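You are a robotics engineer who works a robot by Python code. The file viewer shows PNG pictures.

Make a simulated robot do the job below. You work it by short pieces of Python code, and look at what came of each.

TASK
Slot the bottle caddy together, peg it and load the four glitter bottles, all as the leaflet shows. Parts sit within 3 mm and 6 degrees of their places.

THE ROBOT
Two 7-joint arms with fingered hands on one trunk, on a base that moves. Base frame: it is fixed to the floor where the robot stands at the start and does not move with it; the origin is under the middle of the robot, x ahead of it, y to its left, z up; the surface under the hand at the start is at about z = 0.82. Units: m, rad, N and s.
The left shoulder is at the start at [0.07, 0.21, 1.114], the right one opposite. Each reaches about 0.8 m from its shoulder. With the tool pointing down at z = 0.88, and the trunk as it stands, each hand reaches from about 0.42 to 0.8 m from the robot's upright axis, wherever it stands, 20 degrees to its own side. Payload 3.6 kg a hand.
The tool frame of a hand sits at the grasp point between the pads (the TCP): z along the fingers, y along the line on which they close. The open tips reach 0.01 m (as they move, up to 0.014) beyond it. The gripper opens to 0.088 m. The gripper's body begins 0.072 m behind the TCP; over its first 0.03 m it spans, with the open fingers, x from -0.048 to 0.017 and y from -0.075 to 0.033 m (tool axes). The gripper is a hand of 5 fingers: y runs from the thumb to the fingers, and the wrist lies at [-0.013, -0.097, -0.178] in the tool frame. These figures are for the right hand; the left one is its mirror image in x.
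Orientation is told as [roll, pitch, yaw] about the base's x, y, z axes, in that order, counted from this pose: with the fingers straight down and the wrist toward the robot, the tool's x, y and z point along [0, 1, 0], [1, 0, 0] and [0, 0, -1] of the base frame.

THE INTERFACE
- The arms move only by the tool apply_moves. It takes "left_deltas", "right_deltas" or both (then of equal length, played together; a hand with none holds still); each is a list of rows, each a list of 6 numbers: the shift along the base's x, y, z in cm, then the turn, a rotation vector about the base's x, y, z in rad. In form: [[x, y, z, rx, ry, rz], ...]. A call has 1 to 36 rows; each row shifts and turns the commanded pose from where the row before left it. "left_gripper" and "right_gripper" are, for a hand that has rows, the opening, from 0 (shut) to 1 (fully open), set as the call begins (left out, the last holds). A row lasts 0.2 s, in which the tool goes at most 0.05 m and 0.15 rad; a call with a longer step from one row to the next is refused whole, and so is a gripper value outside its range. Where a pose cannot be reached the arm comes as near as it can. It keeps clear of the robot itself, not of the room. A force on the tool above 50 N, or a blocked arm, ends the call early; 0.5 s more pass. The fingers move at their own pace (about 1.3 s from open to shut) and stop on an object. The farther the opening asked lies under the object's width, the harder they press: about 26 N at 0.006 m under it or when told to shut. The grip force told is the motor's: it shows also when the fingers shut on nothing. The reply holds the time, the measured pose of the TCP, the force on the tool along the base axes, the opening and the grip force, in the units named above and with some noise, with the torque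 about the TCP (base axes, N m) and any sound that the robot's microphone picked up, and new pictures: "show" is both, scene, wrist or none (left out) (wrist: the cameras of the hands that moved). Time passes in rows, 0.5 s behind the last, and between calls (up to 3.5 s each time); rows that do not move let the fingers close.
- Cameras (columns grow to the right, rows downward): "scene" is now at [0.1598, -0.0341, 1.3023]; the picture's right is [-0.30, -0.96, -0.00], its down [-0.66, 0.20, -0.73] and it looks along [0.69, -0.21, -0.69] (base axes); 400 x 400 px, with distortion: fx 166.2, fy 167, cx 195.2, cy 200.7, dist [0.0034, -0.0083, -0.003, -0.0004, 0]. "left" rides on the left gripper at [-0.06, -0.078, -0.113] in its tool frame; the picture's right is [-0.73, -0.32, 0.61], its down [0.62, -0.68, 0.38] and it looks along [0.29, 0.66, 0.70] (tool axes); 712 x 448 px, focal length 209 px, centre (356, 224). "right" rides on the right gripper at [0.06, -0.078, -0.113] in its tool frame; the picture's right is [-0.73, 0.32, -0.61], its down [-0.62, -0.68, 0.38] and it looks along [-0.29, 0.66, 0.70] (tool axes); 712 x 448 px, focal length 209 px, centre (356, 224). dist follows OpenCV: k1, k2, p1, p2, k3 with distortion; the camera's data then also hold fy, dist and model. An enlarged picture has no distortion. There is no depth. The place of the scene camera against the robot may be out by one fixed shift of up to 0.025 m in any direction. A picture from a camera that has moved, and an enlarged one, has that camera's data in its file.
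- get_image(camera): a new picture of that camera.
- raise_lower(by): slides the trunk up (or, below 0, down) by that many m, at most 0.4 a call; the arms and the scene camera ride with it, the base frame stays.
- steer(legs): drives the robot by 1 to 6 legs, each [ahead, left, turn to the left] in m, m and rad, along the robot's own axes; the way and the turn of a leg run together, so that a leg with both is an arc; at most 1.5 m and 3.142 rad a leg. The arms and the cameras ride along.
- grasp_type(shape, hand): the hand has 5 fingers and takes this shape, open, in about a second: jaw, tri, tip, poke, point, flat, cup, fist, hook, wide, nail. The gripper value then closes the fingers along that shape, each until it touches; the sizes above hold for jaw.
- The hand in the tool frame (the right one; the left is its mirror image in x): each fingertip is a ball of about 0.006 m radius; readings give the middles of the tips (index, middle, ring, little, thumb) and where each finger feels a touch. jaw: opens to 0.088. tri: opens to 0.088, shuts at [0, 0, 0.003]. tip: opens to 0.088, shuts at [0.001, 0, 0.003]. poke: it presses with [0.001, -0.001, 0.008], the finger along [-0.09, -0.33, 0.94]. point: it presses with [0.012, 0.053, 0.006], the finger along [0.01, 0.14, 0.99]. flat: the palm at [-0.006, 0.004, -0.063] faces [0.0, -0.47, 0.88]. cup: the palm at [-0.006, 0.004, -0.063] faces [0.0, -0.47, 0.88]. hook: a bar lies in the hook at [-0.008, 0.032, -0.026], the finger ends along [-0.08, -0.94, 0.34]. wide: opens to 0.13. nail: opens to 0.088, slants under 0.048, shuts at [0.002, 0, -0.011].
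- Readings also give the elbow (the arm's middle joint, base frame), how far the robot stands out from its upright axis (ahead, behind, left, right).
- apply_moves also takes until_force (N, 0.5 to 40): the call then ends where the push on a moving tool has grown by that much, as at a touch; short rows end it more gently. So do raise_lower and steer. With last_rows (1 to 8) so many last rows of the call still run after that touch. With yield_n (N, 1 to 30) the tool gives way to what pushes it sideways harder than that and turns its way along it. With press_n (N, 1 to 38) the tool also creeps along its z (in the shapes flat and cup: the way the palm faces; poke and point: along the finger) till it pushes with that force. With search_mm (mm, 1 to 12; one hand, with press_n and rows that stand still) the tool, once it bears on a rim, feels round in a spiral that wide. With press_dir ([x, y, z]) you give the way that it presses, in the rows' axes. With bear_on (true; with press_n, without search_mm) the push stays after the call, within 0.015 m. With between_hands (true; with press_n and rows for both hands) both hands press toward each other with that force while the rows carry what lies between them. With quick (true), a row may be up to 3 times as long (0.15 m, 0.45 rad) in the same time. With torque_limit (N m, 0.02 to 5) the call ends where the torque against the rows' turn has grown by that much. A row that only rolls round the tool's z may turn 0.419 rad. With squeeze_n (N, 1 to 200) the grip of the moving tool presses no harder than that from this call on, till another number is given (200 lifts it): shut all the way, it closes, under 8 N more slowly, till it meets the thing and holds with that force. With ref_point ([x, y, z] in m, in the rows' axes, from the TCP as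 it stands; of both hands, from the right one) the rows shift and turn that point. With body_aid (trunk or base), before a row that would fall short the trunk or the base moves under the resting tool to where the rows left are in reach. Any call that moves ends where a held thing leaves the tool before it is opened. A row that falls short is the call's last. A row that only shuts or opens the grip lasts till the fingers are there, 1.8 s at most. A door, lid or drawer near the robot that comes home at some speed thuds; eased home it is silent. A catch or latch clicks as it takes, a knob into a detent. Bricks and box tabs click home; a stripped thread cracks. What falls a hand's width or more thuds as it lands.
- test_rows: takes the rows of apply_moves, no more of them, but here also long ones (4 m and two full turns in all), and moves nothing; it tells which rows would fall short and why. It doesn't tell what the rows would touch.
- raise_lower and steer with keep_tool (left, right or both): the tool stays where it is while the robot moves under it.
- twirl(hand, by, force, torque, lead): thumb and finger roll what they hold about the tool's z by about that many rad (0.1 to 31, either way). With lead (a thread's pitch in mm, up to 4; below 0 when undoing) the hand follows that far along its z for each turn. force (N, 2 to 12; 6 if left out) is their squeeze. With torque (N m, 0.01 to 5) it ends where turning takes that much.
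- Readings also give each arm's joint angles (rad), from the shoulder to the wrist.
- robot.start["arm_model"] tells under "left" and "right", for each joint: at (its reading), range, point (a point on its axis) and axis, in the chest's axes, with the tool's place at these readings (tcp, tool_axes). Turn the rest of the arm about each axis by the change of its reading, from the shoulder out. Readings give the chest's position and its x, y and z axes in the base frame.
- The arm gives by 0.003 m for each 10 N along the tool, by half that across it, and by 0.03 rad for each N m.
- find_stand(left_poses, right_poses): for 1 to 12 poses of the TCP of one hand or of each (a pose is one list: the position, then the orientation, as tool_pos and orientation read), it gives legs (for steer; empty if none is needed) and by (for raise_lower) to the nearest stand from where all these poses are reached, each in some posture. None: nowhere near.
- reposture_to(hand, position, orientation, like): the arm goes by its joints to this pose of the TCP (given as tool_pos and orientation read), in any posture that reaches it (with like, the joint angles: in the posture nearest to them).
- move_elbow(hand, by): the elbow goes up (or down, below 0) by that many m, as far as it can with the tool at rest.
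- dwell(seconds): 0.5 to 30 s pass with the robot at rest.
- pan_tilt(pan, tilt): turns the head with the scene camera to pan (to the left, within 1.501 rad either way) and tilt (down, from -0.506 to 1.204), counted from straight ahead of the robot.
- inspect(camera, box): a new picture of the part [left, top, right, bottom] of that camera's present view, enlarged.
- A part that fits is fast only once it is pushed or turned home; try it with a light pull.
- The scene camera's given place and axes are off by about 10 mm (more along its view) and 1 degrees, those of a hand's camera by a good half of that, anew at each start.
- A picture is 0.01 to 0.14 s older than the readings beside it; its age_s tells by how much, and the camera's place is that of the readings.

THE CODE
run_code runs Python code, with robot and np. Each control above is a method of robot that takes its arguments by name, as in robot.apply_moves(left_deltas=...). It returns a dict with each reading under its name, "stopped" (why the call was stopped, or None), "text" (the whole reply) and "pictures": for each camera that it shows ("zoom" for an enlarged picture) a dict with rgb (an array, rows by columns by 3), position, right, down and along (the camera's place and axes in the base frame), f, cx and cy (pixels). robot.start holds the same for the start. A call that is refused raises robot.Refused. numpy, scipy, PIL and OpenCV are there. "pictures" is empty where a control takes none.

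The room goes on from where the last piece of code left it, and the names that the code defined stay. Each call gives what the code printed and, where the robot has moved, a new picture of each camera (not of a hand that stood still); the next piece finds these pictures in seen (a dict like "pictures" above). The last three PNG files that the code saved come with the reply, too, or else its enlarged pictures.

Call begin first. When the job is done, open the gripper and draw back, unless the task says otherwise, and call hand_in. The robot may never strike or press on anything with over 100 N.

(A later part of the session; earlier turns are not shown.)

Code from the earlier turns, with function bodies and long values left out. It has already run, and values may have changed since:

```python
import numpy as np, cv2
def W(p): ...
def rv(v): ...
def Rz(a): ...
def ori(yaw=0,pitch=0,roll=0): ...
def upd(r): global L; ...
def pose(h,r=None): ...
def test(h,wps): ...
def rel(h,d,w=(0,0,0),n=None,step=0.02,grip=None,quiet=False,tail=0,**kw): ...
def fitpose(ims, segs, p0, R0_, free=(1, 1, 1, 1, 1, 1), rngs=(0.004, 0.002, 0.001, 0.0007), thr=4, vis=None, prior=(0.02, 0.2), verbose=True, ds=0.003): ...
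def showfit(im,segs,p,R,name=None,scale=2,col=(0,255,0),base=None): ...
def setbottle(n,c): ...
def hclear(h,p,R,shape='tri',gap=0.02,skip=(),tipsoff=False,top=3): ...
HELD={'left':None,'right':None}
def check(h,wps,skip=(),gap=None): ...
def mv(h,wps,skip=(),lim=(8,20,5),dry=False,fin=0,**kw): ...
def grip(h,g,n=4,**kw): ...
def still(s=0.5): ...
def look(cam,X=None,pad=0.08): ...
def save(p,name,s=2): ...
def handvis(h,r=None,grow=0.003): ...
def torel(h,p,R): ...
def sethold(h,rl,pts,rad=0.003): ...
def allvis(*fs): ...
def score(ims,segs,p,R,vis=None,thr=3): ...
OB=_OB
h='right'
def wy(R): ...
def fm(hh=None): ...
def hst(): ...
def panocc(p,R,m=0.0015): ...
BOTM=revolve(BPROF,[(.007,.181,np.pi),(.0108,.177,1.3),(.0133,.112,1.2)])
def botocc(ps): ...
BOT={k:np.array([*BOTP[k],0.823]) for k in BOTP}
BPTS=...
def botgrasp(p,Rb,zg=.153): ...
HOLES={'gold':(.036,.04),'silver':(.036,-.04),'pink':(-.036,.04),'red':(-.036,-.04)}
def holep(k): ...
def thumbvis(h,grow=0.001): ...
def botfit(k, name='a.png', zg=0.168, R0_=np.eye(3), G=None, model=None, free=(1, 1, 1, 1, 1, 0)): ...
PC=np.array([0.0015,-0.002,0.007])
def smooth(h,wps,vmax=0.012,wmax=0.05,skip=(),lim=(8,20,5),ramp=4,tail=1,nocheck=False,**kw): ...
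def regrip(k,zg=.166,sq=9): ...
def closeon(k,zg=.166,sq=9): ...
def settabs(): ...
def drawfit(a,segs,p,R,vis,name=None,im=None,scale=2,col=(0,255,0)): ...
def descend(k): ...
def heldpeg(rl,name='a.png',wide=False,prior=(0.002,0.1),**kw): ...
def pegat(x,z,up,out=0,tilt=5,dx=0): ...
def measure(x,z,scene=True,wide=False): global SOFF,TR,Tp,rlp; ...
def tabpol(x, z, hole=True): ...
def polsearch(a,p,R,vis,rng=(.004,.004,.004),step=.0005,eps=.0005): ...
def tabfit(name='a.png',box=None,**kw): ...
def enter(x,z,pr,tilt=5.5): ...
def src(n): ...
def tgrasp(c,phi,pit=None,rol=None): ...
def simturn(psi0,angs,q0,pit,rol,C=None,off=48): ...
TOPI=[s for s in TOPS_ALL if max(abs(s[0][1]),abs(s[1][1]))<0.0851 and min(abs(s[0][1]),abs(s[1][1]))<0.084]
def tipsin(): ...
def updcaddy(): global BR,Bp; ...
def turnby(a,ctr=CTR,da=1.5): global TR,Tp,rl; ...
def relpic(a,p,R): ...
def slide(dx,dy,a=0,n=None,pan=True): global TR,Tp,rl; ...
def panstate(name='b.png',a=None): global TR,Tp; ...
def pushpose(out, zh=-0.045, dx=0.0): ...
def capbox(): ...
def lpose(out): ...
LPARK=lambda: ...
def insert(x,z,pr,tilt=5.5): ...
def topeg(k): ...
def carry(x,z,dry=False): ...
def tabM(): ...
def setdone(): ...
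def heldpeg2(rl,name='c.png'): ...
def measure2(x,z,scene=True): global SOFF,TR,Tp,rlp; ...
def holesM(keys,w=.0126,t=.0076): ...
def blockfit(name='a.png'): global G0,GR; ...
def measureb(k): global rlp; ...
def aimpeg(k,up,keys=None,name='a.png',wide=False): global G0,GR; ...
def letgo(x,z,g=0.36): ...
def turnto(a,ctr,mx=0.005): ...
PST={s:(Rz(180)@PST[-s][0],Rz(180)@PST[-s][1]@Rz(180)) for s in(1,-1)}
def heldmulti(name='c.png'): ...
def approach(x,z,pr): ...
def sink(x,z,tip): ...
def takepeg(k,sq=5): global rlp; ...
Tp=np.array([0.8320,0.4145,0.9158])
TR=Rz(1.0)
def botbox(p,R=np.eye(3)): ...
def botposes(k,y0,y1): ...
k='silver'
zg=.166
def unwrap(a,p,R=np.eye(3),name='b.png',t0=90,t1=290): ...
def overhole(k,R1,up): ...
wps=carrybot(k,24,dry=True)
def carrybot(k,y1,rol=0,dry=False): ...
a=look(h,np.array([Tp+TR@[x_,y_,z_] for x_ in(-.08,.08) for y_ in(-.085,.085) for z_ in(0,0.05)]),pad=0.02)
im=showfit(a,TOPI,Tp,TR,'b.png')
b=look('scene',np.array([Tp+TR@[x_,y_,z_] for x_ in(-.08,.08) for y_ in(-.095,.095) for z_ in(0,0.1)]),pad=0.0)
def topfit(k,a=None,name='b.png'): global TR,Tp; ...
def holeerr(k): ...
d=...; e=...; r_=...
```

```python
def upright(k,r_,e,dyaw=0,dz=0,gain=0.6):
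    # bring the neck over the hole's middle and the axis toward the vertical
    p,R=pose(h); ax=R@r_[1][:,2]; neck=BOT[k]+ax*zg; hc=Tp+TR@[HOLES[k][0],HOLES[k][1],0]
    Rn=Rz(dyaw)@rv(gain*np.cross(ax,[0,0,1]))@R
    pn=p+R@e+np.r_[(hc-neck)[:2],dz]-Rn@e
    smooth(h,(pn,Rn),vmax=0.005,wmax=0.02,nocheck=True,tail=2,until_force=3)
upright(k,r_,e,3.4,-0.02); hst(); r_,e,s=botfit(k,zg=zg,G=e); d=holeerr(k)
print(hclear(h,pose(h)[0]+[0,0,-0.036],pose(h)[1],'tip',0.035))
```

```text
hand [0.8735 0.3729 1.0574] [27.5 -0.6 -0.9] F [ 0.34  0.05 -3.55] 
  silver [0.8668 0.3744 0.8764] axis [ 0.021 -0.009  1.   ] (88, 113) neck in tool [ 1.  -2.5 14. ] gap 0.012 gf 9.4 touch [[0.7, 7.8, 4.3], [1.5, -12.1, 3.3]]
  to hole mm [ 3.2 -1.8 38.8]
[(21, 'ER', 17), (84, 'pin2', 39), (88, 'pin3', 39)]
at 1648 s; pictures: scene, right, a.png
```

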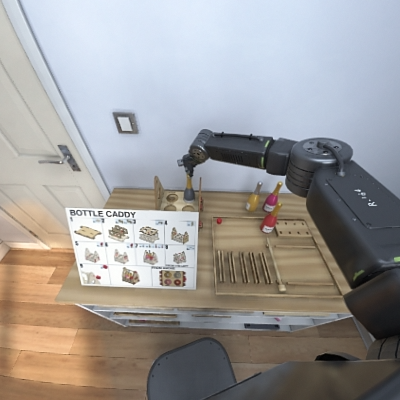

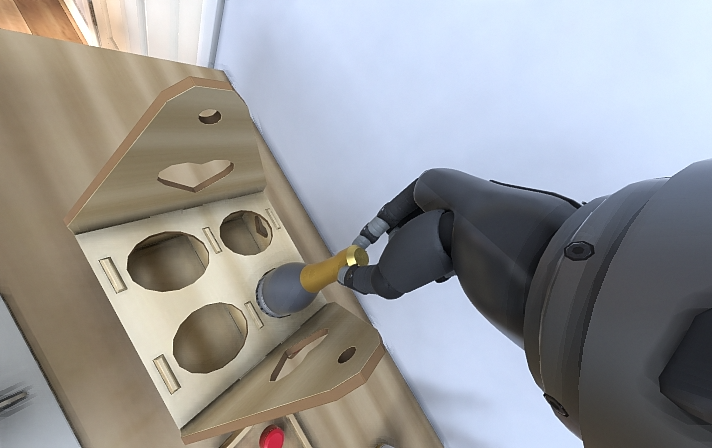

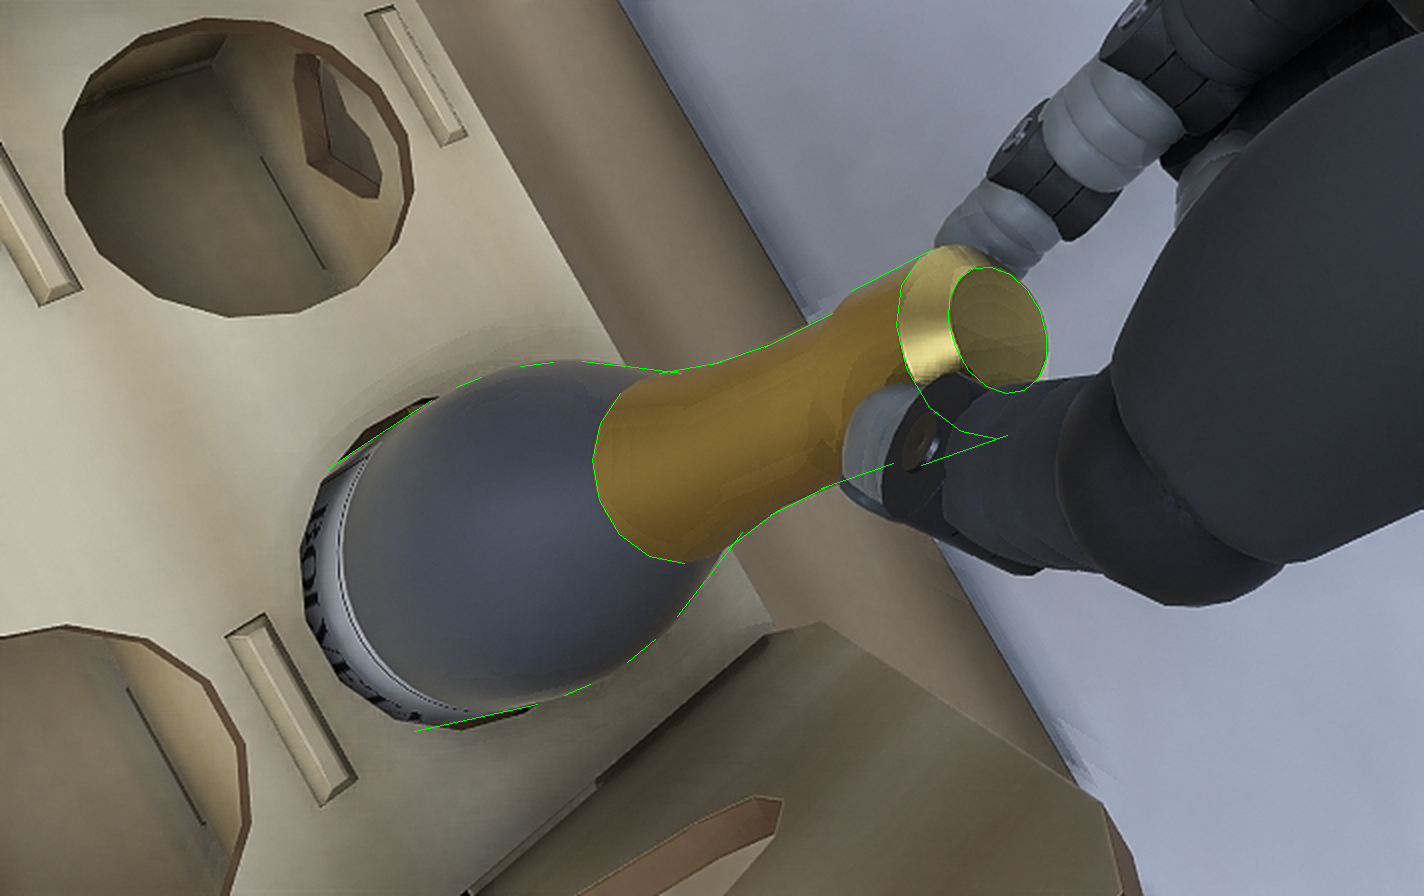

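```python
def seat(k,e,gain=0.7):
    d=holeerr(k); dz=holep(k)[2]+0.004-BOT[k][2]
    smooth(h,(pose(h)[0]+[gain*d[0],gain*d[1],dz],None),vmax=0.005,nocheck=True,tail=1)
    r=rel(h,[0,0,-0.010],n=12,quiet=True,until_force=2.2); still(0.5); hst()
    return botfit(k,zg=zg,G=e)
r_,e,s=seat(k,e); d=holeerr(k); print(holep(k))
```

```text
to hole mm [ 3.2 -1.8 38.8]
  hand [0.8759 0.3713 1.0239] [27.5 -0.5 -0.9] F [-0.76  0.2  -2.27] 
  silver [0.869  0.3738 0.8464] axis [ 0.012 -0.014  1.   ] (64, 112) neck in tool [ 2.2 -4.2 11. ] gap 0.012 gf 9.1 touch [[0.4, 8.6, 4.0], [1.5, -12.2, 3.4]]
  to hole mm [ 1.1 -1.1 68.8]
[0.8701 0.3727 0.8429]
at 1653 s; pictures: scene, right, a.png
```

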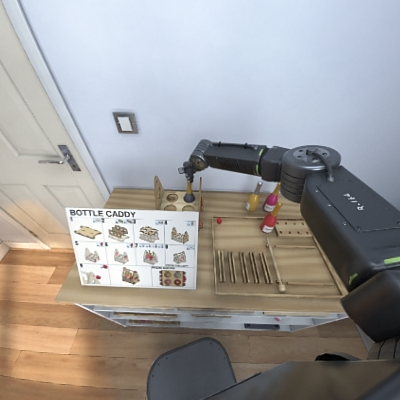

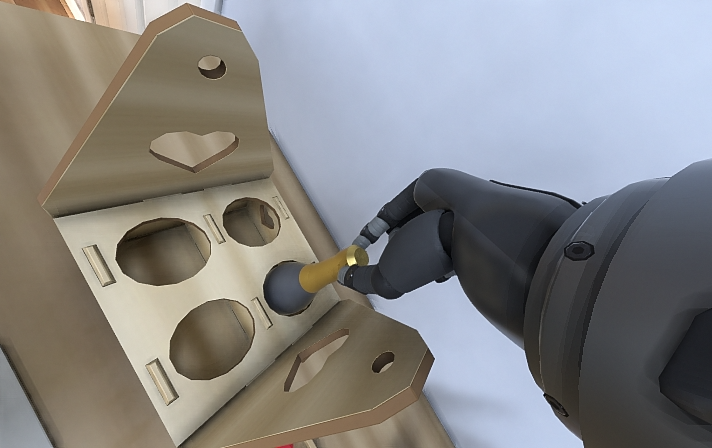

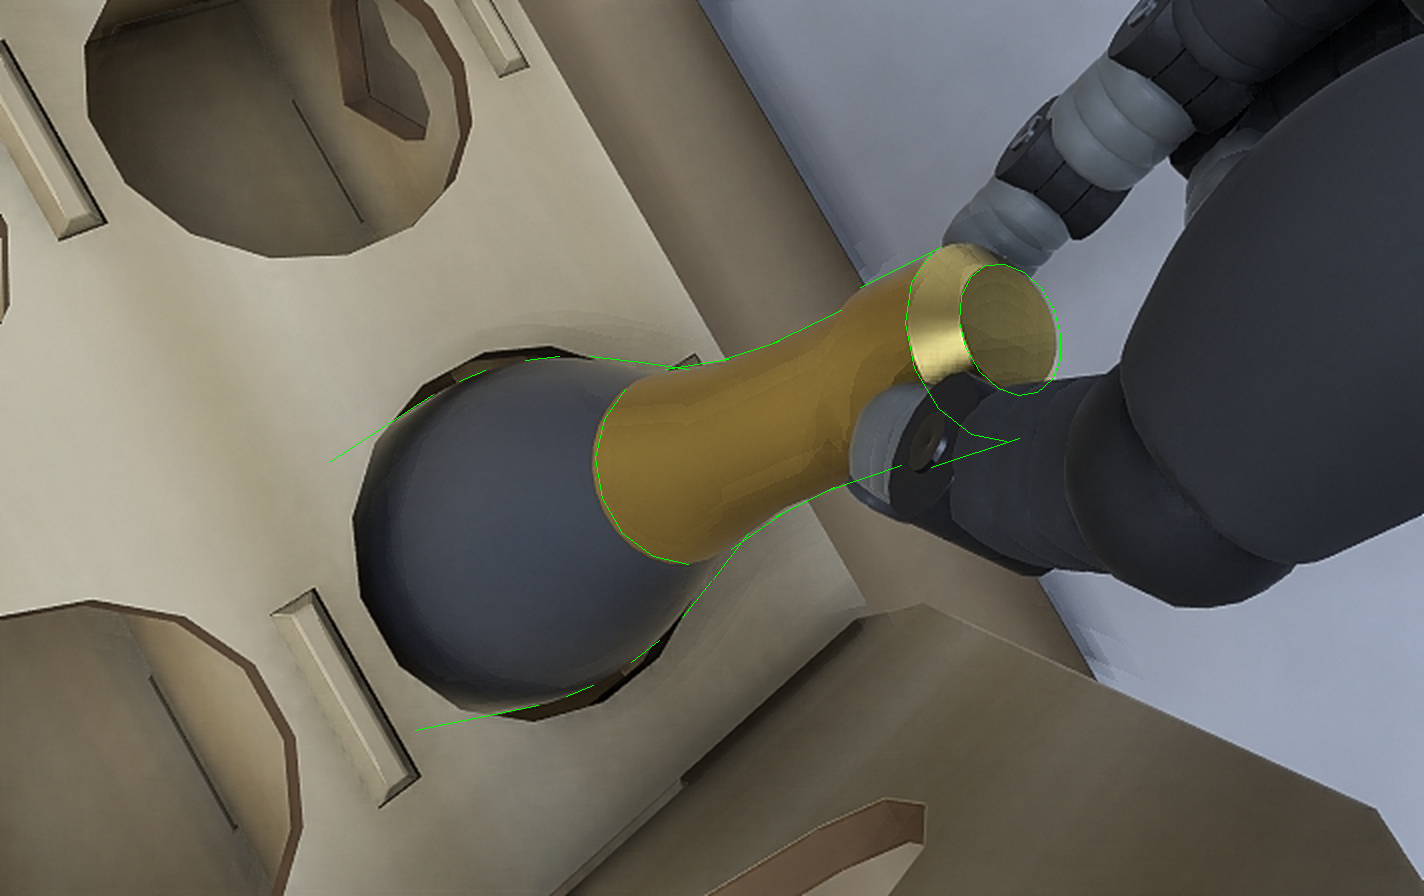

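```python
def putoff(k,gopen=0.42):
    for i in range(4):
        if fm()[2]<-0.9: rel(h,[0,0,-0.0008],n=1,tail=3,quiet=True); hst()
    assert fm()[2]>-1.6
    grip(h,gopen,n=5,quiet=True); HELD[h]=None; hst()
    rel(h,[0,0,0.03],step=0.01,quiet=True,until_force=2.5); hst()
    BOT[k]=holep(k); setbottle(k,BOT[k])
def inpocket(k,name='a.png',others=()):
    a=look(h,np.vstack([[Tp+TR@[x_,y_,0] for x_ in(-.07,.07) for y_ in(-.075,.075)],[BOT[k]+[dx,dy,.185] for dx in(-.015,.015) for dy in(-.015,.015)]]),pad=0.02)
    topfit(k,a,None); im=None
    for j in (k,)+tuple(others):
        vis=allvis(botocc([BOT[i] for i in BOT if i!=j]),thumbvis(h),handvis(h),panocc(Tp+TR@PST[1][0],TR),panocc(Tp+TR@PST[-1][0],TR),lambda pc,X:X[:,2]>Tp[2]+0.004)
        p,R=fitpose([a],BOTM,holep(j),np.eye(3),free=(1,1,0,0,0,0),vis=vis,thr=3,verbose=False,ds=0.0015,rngs=(.003,.002,.001,.0007)); s=score([a],BOTM,p,R,vis,3)
        p2,R2=fitpose([a],BOTM,p,np.eye(3),free=(1,1,1,1,1,0),vis=vis,thr=3,verbose=False,ds=0.0015,rngs=(.001,.0007),prior=(0.003,0.03))
        print(' ',j,s,'off mm',(TR.T@(p-holep(j))*1000).round(1),'free fit',(TR.T@(p2-holep(j))*1000).round(1),R2[:,2].round(3)); BOT[j]=p; setbottle(j,p)
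        im=showfit(a,BOTM,p,R,name,base=im)
    showfit(a,TOPI,Tp,TR,name,base=im); return a
putoff(k); still(0.5); a=inpocket(k)
b=look('scene',np.array([Tp+TR@[x_,y_,z_] for x_ in(-.06,.08) for y_ in(-.095,.095) for z_ in(0,0.12)]),pad=0.0); save(b,'c.png',3)
```

```text
hand [0.8758 0.3718 1.0234] [27.5 -0.6 -0.9] F [-0.49 -0.14 -1.69] 
  hand [0.8757 0.3722 1.023 ] [27.5 -0.6 -0.9] F [-0.11  0.81  0.87] 
  hand [0.8754 0.3724 1.0238] [27.5 -0.6 -0.9] F [-0.16  0.14 -0.3 ] 
  hand [0.8754 0.371  1.0521] [27.5 -0.6 -0.9] F [-0.81 -0.14 -0.8 ] 
  top (179, 179) [0.8321 0.4131 0.9157] 1.13
  silver (53, 83) off mm [-0.1  0.7  0. ] free fit [-0.8  0.8  2.2] [-0.005  0.     1.   ]
at 1660 s; pictures: scene, right, a.png, c.png
```

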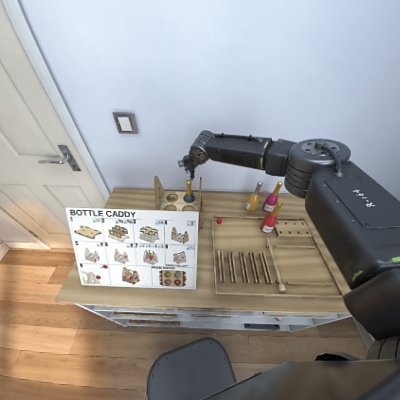

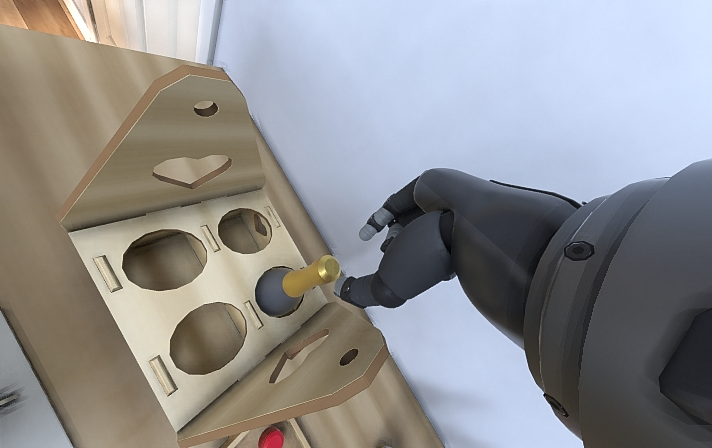

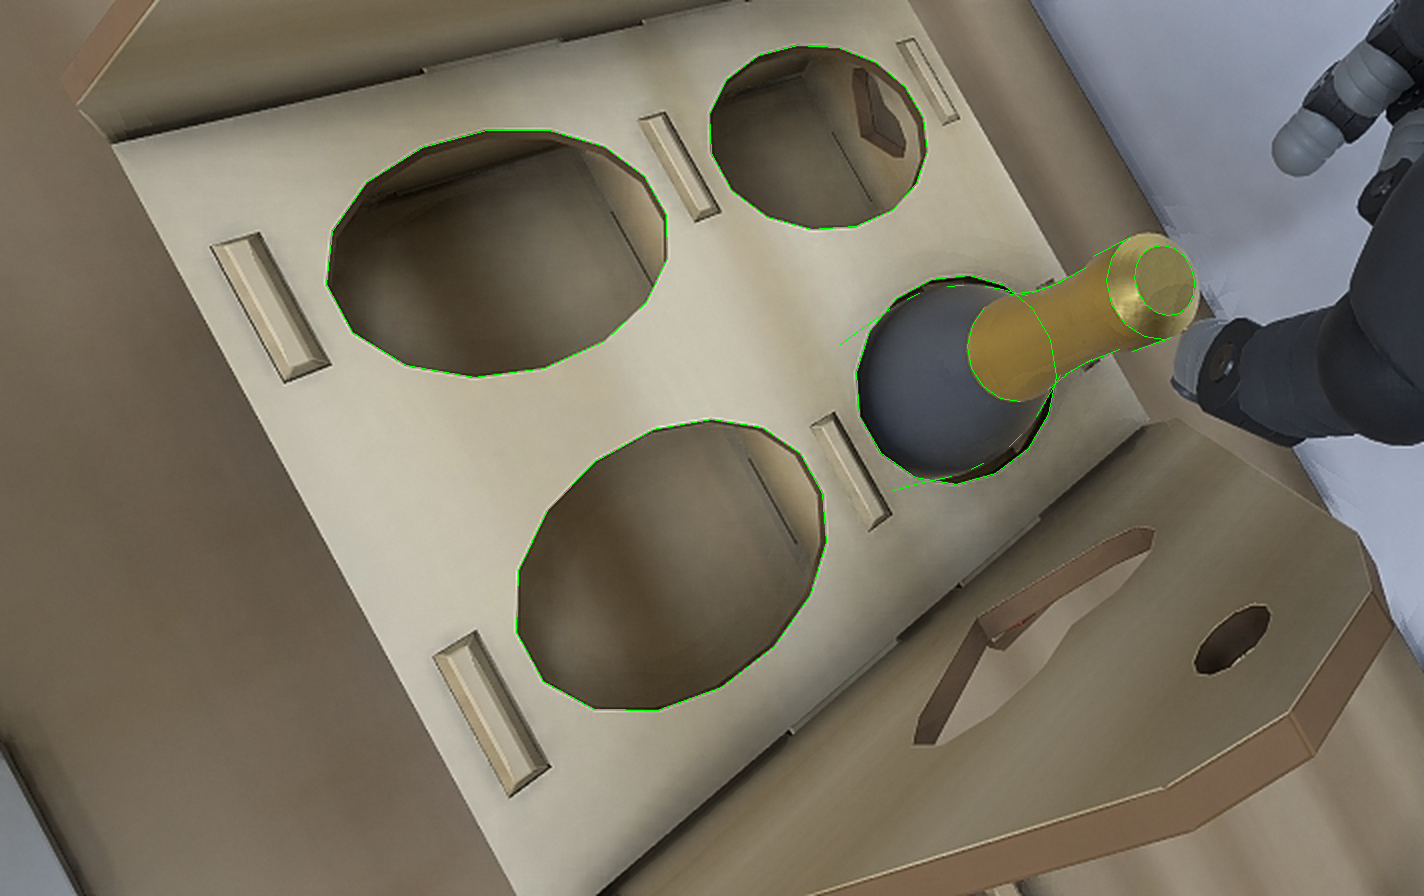

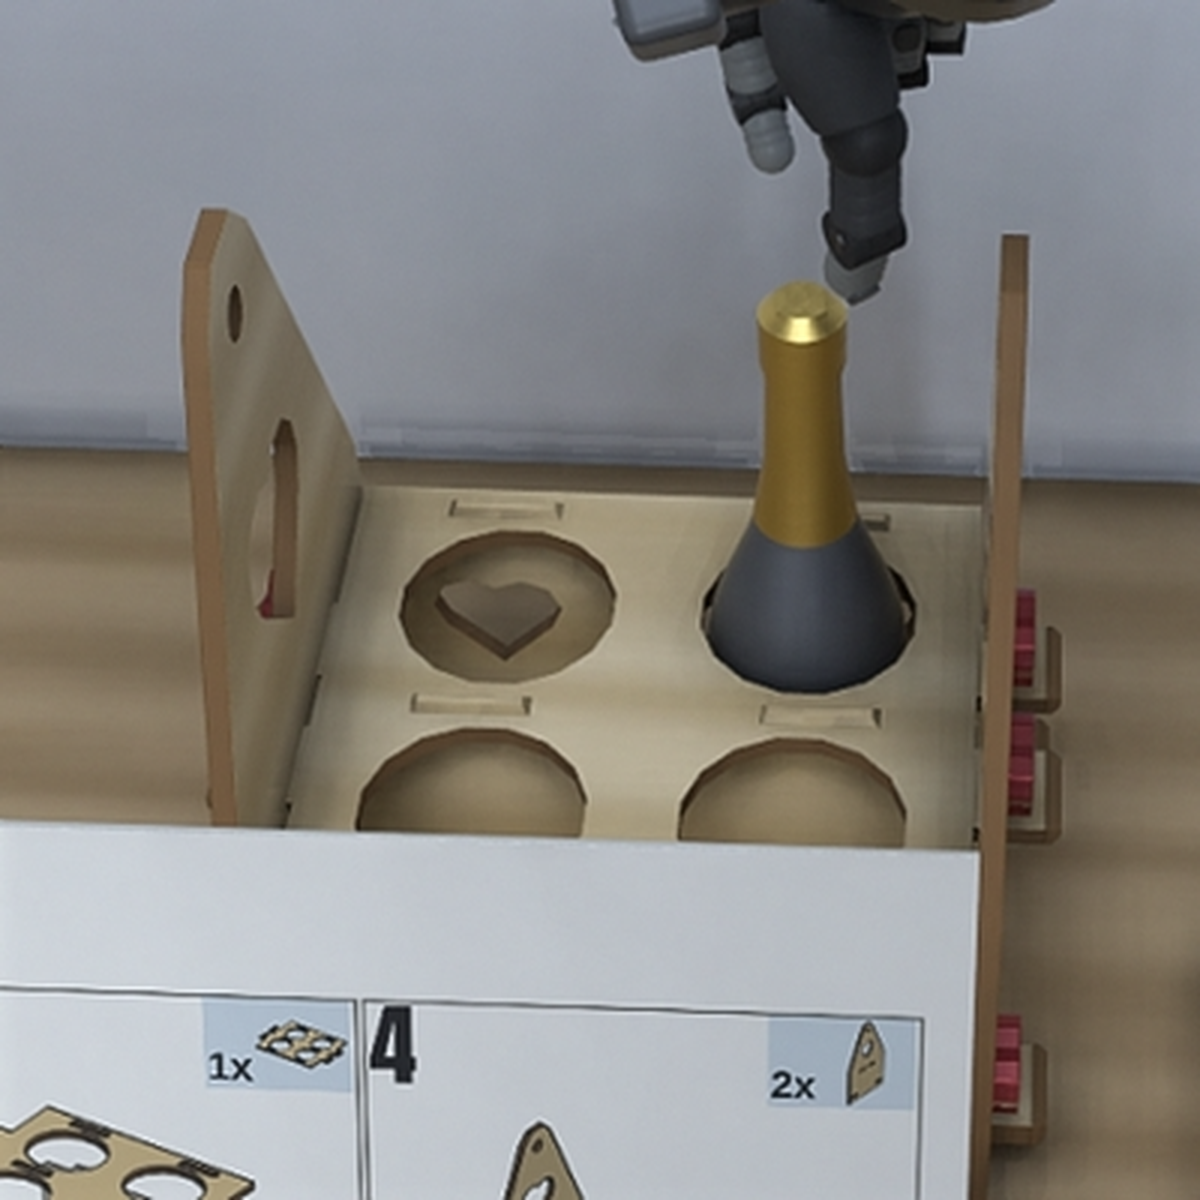

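```python
updcaddy(); settabs(); setdone()
k='gold'; Rb=ori(-15,0,0); zg=.163
p0,R0_=pose(h); pg=botgrasp(BOT[k],Rb,zg)
mv(h,[(np.r_[p0[:2],1.11],None),(np.array([0.88,0.20,1.11]),ori(10,0,0)),(pg+[0,0,0.08],Rb),(pg+[0,0,0.045],Rb)],grip=0.45); still(0.5)
r_,e,s=botfit(k,zg=zg,G=torel(h,BOT[k]+[0,0,zg],np.eye(3))[0])
a=look(h,botbox(BOT[k]),pad=0.04); unwrap(a,BOT[k],t0=20,t1=220)
for yw in (40,60,80,95):
    R1=ori(yw,0,0); print(yw,check(h,[(botgrasp(BOT[k],Rb,zg),Rb),(botgrasp(BOT[k],R1,zg),R1)],skip=(k,)))
```

```text
check {'hand': (20, 'ER', 17), 'arm': (129, 'ER'), 'held': (999,), 'margin': 0.46, 'err': 0.0001, 'q': array([ 1.51,  1.01, -1.82,  1.17,  1.09, -0.86,  1.05])} 
t=1664.5 stop=None baseT=(0.157,0.291,19.9) chest_z=1.32
 right: p=[0.9117 0.0511 1.035 ] ypr=[-15.   -0.2   0.1] F=[-0.1 -0.3  0.8] M=[-0.03  0.01 -0.01] gap=0.0392 gf=0.1 el=[ 0.555 -0.046  1.297] q=[ 1.49  1.01 -1.81  1.17  1.07 -0.86  1.06]
  | stops so far: 1
  arm clear (175, 'red')
  gold [0.9094 0.0531 0.8207] axis [-0.002  0.004  1.   ] (96, 122) neck in tool [ 1.9 -2.7 51. ] gap 0.0392 gf 0.1 touch []
40 {'hand': (46, 'pink', 36), 'arm': (126, 'red'), 'held': (999,), 'margin': 0.57, 'err': 0.0001, 'q': array([ 1.21,  0.88, -1.44,  0.63,  2.05, -0.82, -0.87])}
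60 {'hand': (45, 'pink', 17), 'arm': (126, 'red'), 'held': (999,), 'margin': 0.04, 'err': 0.0221, 'q': array([ 1.25,  0.64, -1.21,  0.1 ,  2.06, -1.2 , -1.47])}
80 {'hand': (40, 'pink', 17), 'arm': (126, 'red'), 'held': (999,), 'margin': 0.02, 'err': 0.0486, 'q': array([ 1.28,  0.63, -0.81,  0.1 ,  1.6 , -1.39, -1.74])}
95 {'hand': (39, 'pink', 17), 'arm': (126, 'red'), 'held': (999,), 'margin': 0.02, 'err': 0.0521, 'q': array([ 1.14,  0.76, -0.9 ,  0.49,  1.7 , -1.39, -1.73])}
at 1665 s; pictures: scene, right, a.png, b.png
```

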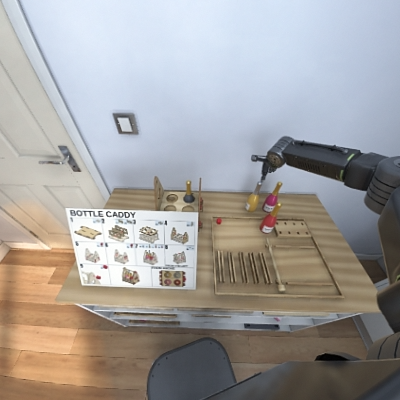

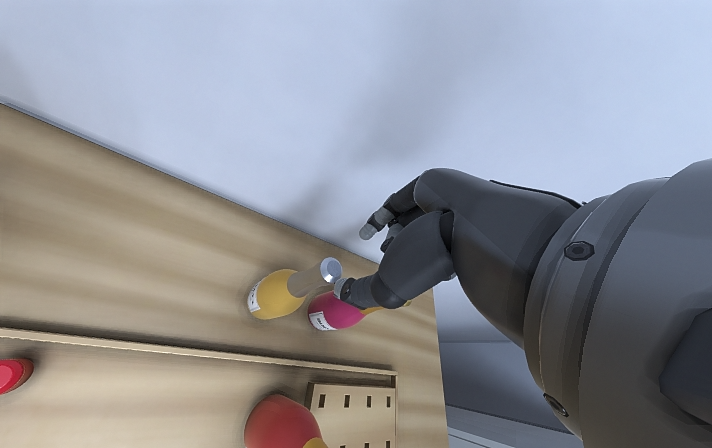

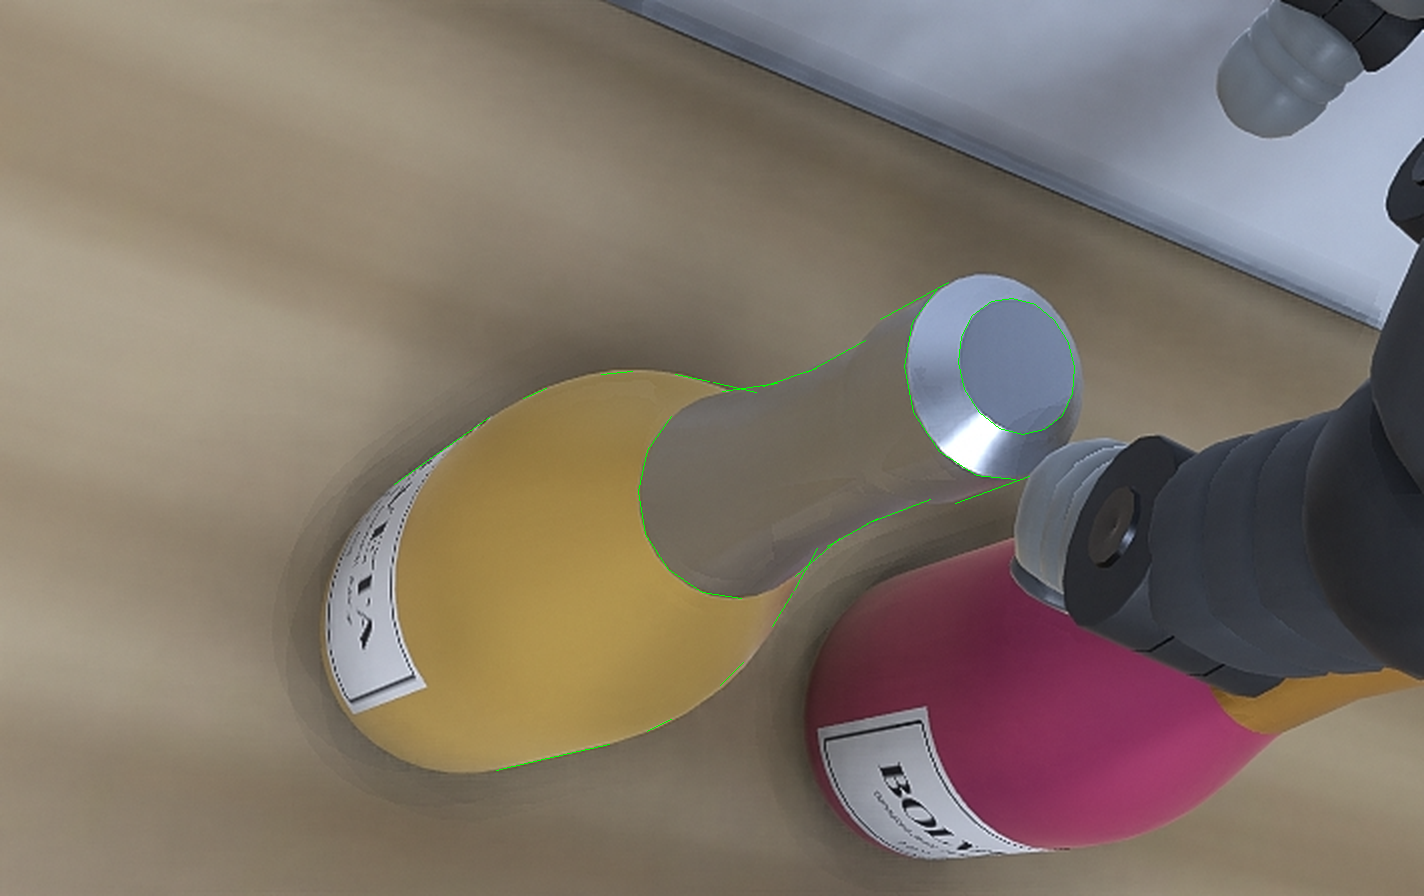

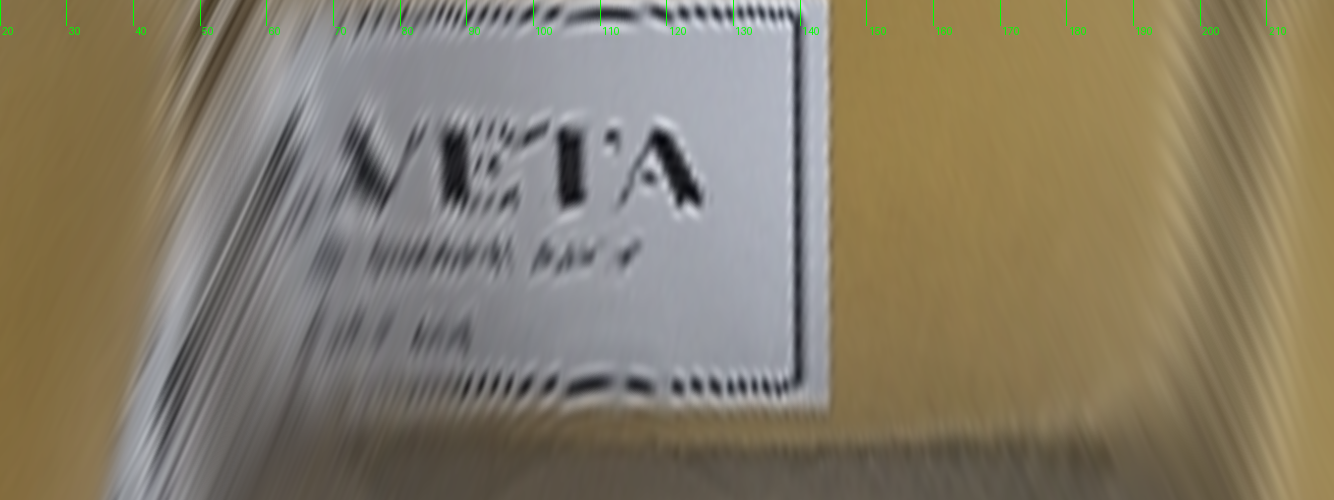

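```python
mv(h,(botgrasp(BOT[k],Rb,zg),Rb),skip=(k,),step=0.008,until_force=2.5)
r_,ok=closeon(k,zg,12); print(ok)
def turnbot(da,e):
    p,R=pose(h); c=p+R@e; n=int(np.ceil(abs(da)/2.6)); prof=np.convolve(np.ones(n),np.ones(7)); prof/=prof.sum(); rows=[]; cur=p; a_=0
    for f in prof:
        a_+=f*da; nx=c+Rz(a_)@(p-c); rows.append([float(v_) for v_ in list(W(nx-cur)*100)+[0,0,np.radians(f*da)]]); cur=nx
    r=upd(robot.apply_moves(right_deltas=rows+[[0.]*6]*2)); assert not r['stopped']; hst()
if ok:
    r_,e,s=botfit(k,zg=zg)
    turnbot(25,e); r_,e,s=botfit(k,zg=zg,G=e)
    if abs(e[0]-PC[0])<0.002 and e[2]<0.012: turnbot(25,e); r_,e,s=botfit(k,zg=zg,G=e)
```

```text
check {'hand': (46, 'pink', 36), 'arm': (134, 'red'), 'held': (999,), 'margin': 0.57, 'err': 0.0001, 'q': array([ 1.41,  0.96, -1.83,  1.09,  1.06, -0.77,  1.09])} 
t=1667.3 stop=None baseT=(0.157,0.291,19.9) chest_z=1.32
 right: p=[0.911  0.0507 0.9912] ypr=[-15.   -0.2   0.1] F=[-0.6  0.1 -0.3] M=[ 0.03 -0.01  0.  ] gap=0.0392 gf=0.1 el=[ 0.558 -0.033  1.277] q=[ 1.4   0.96 -1.81  1.09  1.04 -0.77  1.1 ]
  | stops so far: 1
  arm clear (134, 'red')
  gold [0.9106 0.0541 0.8205] axis [-0.003  0.003  1.   ] (93, 113) neck in tool [ 2.2 -1.6  7.2] gap 0.0392 gf 0.1 touch []
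  gold [0.9101 0.0553 0.821 ] axis [-0.004  0.004  1.   ] (89, 112) neck in tool [ 1.8 -2.   6.1] gap 0.0392 gf 0.1 touch []
  gold [0.9107 0.0559 0.8211] axis [-0.007  0.005  1.   ] (91, 110) neck in tool [ 2.5 -2.3  6.2] gap 0.0154 gf 12.4 touch [[2.9, 9.4, 3.9], [1.3, -11.8, 2.3]]
  hand [0.9111 0.0513 0.9925] [-15.   -0.2   0.1] F [ 0.03 -0.04 -3.42] 
  gold [0.9099 0.0585 0.8228] axis [-0.004 -0.018  1.   ] (85, 109) neck in tool [ 3.7 -2.6  6.9] gap 0.0145 gf 12.3 touch [[3.0, 9.1, 3.6], [2.4, -11.5, 3.2]]
  gold [0.9102 0.0585 0.8228] axis [-0.006 -0.016  1.   ] (82, 109) neck in tool [ 3.8 -2.7  6.7] gap 0.0145 gf 11.6 touch [[3.3, 8.6, 3.8], [3.7, -11.5, 3.5]]
False
at 1676 s; pictures: scene, right, a.png
```

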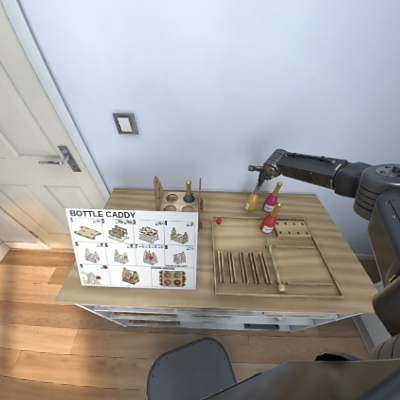

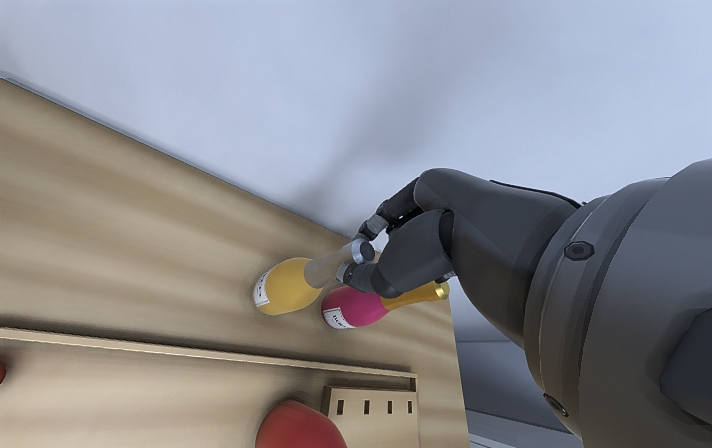

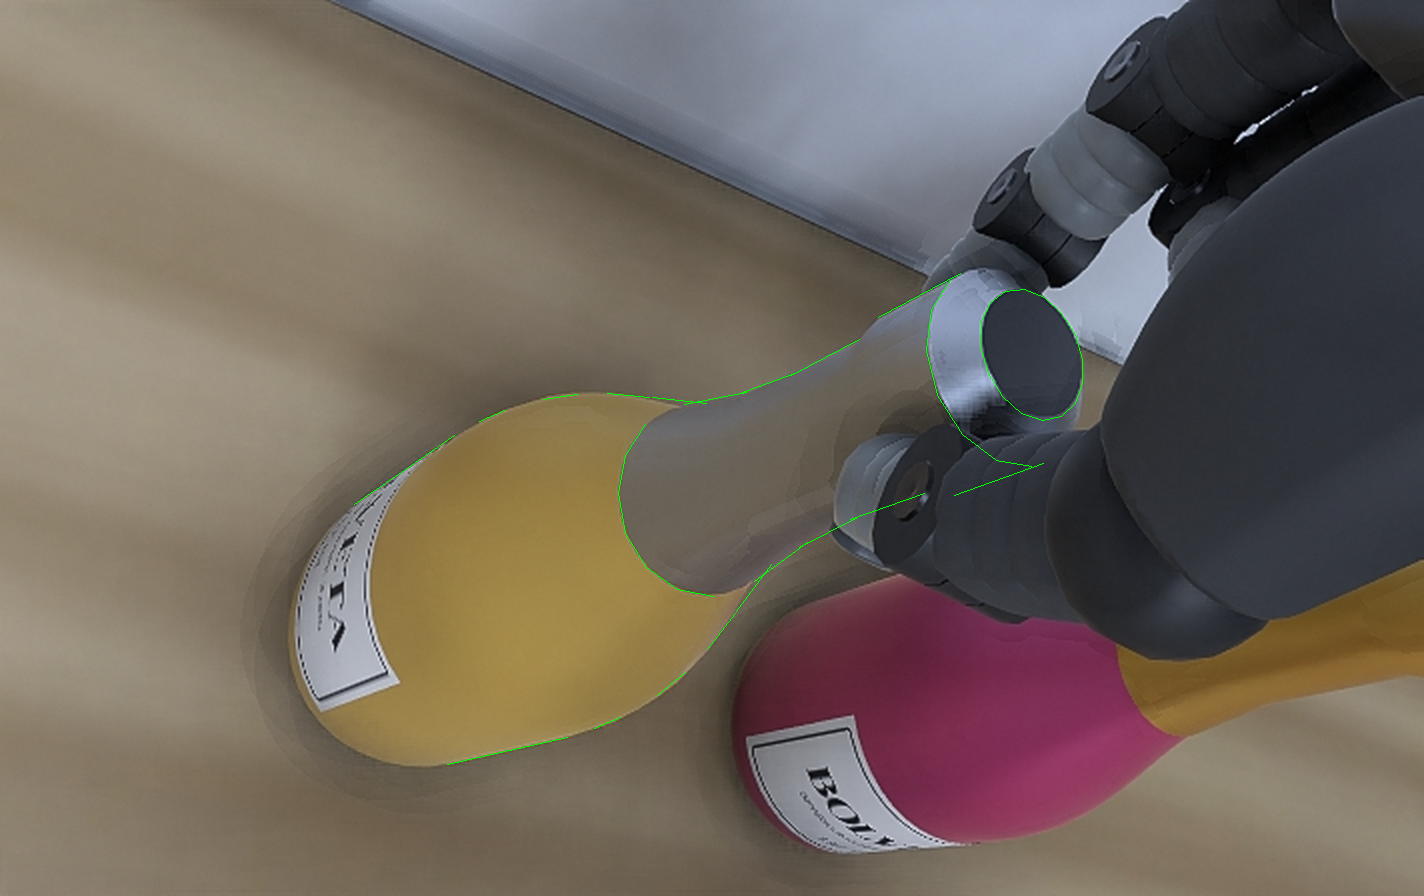

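```python
def closeon(k,zg=.166,sq=9,aim=0.0009):
    for i in range(8):
        r_,e,s=botfit(k,zg=zg); d=e-[aim,PC[1]-0.0005,PC[2]]
        if abs(d[0])<0.00035 and abs(d[1])<0.0013 and abs(d[2])<0.0015: break
        rel(h,pose(h)[1]@(d*[0.8,0.6,0.6]),n=2,tail=3,quiet=True,until_force=2.5)
    else: raise RuntimeError('not centred')
    grip(h,0.0,n=10,squeeze_n=6,quiet=True); grip(h,0.0,n=3,squeeze_n=sq,quiet=True); r_,e,s=botfit(k,zg=zg)
    t=L[h+'_touch']; assert np.linalg.norm(np.array(t[0])-t[4])>0.0185 and all(x is None for x in t[1:4])
    rel(h,[0,0,0.004],n=3,tail=4,quiet=True); hst(); r_,e0,s=botfit(k,zg=zg); still(2.5); r_,e,s=botfit(k,zg=zg)
    assert fm()[2]<-2.6 and e[2]<0.0105
    OB.pop(k,None); sethold(h,r_,BPTS); return r_,abs(e[0]-PC[0])<0.0012
r_,ok=regrip(k,zg,12); print(ok)
```

```text
hand [0.9095 0.0529 0.9915] [-15.   -0.2   0.1] F [ 0.04  0.69 -0.18] 
  gold [0.9117 0.0591 0.8194] axis [-0.002  0.001  1.   ] (110, 128) neck in tool [ 5.4 -1.9  7.2] gap 0.0316 gf 0.1 touch []
  gold [0.9113 0.059  0.8204] axis [-0.005  0.003  1.   ] (86, 110) neck in tool [ 2.4 -2.8  5.7] gap 0.0316 gf 0.1 touch []
  gold [0.9121 0.0588 0.8218] axis [-0.006  0.005  1.   ] (86, 109) neck in tool [ 1.1 -2.8  6.7] gap 0.0316 gf 0.2 touch []
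  gold [0.9124 0.0588 0.8221] axis [ 0.008 -0.001  1.   ] (88, 111) neck in tool [ 0.8 -0.2  6.4] gap 0.0169 gf 12.0 touch [[-0.3, 10.6, 3.4], [-0.3, -9.4, 1.7]]
  hand [0.9123 0.0567 0.9945] [-15.   -0.2   0.1] F [-0.24  0.05 -3.35] 
  gold [0.9113 0.0585 0.8241] axis [ 0.007 -0.005  1.   ] (84, 108) neck in tool [ 1.  -0.2  6.8] gap 0.0167 gf 11.9 touch [[-0.2, 10.7, 3.5], [0.0, -8.7, 2.6]]
  gold [0.9118 0.0591 0.8239] axis [ 0.005 -0.009  1.   ] (84, 108) neck in tool [ 1.  -0.1  7. ] gap 0.0167 gf 12.0 touch [[0.7, 11.2, 2.5], [-0.5, -9.0, 1.6]]
True
at 1691 s; pictures: scene, right, a.png
```

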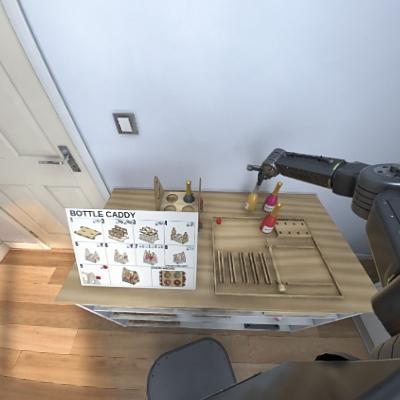

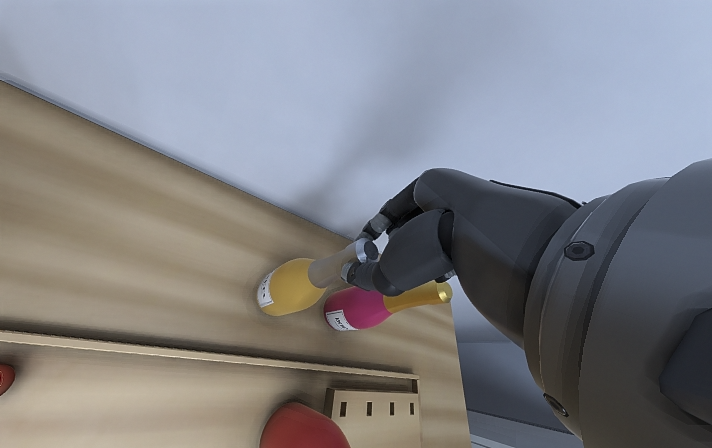

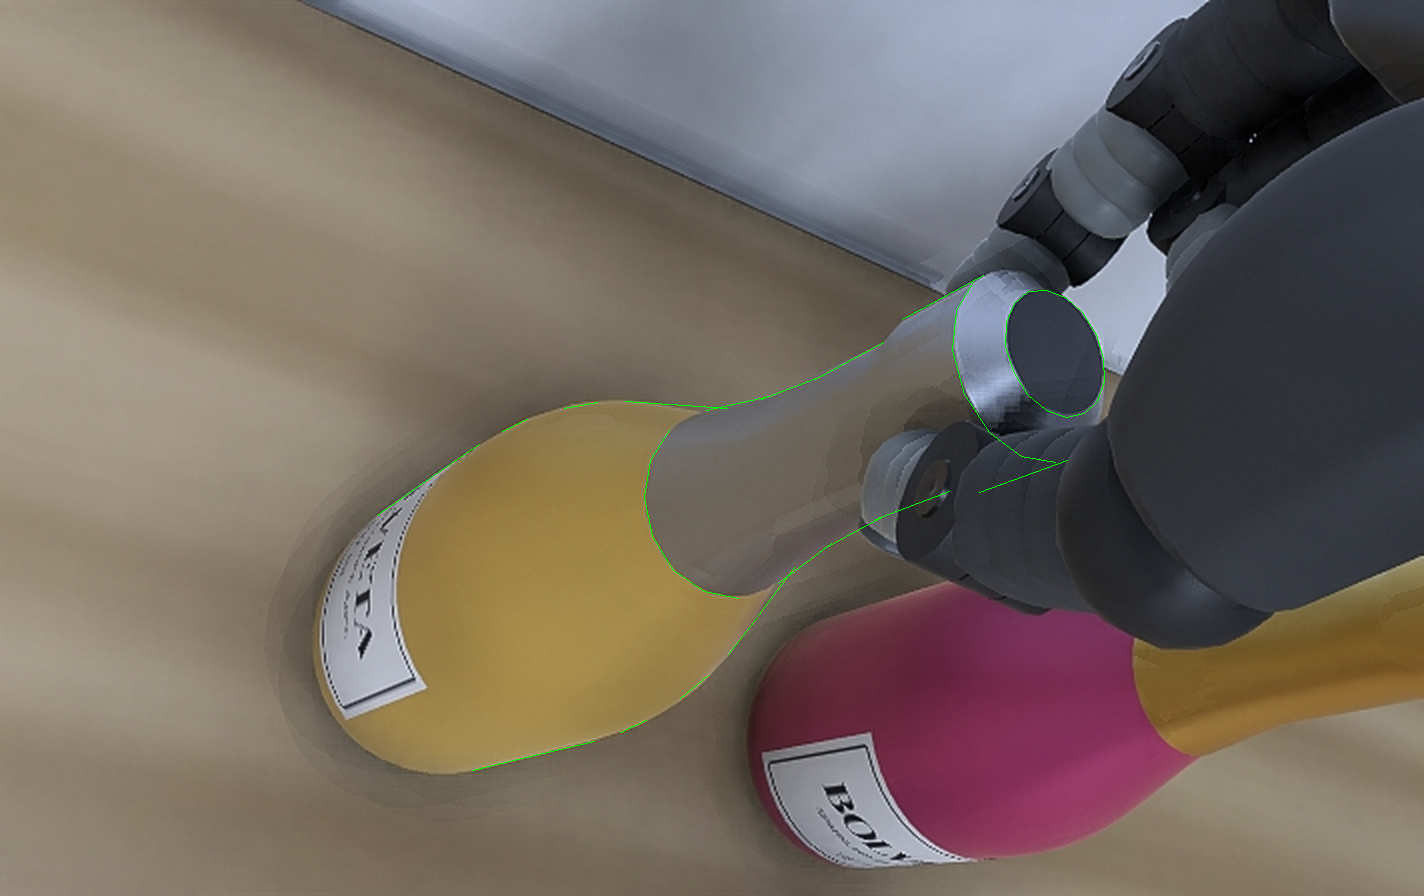

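```python
r_,e,s=botfit(k,zg=zg)
smooth(h,(pose(h)[0]+[0,0.09,0.002],None),ramp=7,skip=('table',)); r_,e,s=botfit(k,zg=zg,G=e)
if abs(e[0]-PC[0])<0.002 and e[2]<0.012:
    turnbot(29,e); r_,e,s=botfit(k,zg=zg,G=e)
if abs(e[0]-PC[0])<0.002 and e[2]<0.012:
    turnbot(29,e); r_,e,s=botfit(k,zg=zg,G=e)
a=look(h,botbox(BOT[k]),pad=0.04); unwrap(a,BOT[k],t0=80,t1=280)
```

```text
gold [0.9118 0.0591 0.8238] axis [ 0.005 -0.009  1.   ] (85, 108) neck in tool [0.9 0.  7.1] gap 0.0167 gf 12.0 touch [[0.7, 11.2, 2.5], [-0.5, -9.0, 1.6]]
check {'hand': (59, 'pink', 36), 'arm': (140, 'red'), 'held': (44, 'tray'), 'margin': 0.51, 'err': 0.0001, 'q': array([ 1.41,  0.79, -1.8 ,  1.1 ,  0.96, -0.9 ,  1.26])} 
  gold [0.9128 0.1535 0.8265] axis [ 0.007 -0.028  1.   ] (93, 110) neck in tool [1.3 0.2 7.2] gap 0.0167 gf 12.3 touch [[0.6, 12.4, 3.6], [1.0, -9.0, 2.3]]
  hand [0.9125 0.1469 0.9966] [13.9  0.2  0.1] F [ 0.17  0.   -3.65] 
  gold [0.9095 0.1484 0.8259] axis [ 0.015 -0.004  1.   ] (82, 108) neck in tool [1.2 0.1 7. ] gap 0.0164 gf 11.9 touch [[0.9, 12.3, 2.5], [0.2, -8.9, 1.7]]
  hand [0.9123 0.1473 0.9961] [43.   0.1  0.4] F [-0.32 -0.09 -3.49] 
  gold [0.9095 0.1503 0.8259] axis [ 0.013 -0.005  1.   ] (90, 110) neck in tool [1.  0.2 7.4] gap 0.0161 gf 11.8 touch [[-0.2, 12.0, 3.5], [-0.6, -9.0, 2.6]]
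at 1703 s; pictures: scene, right, a.png, b.png
```

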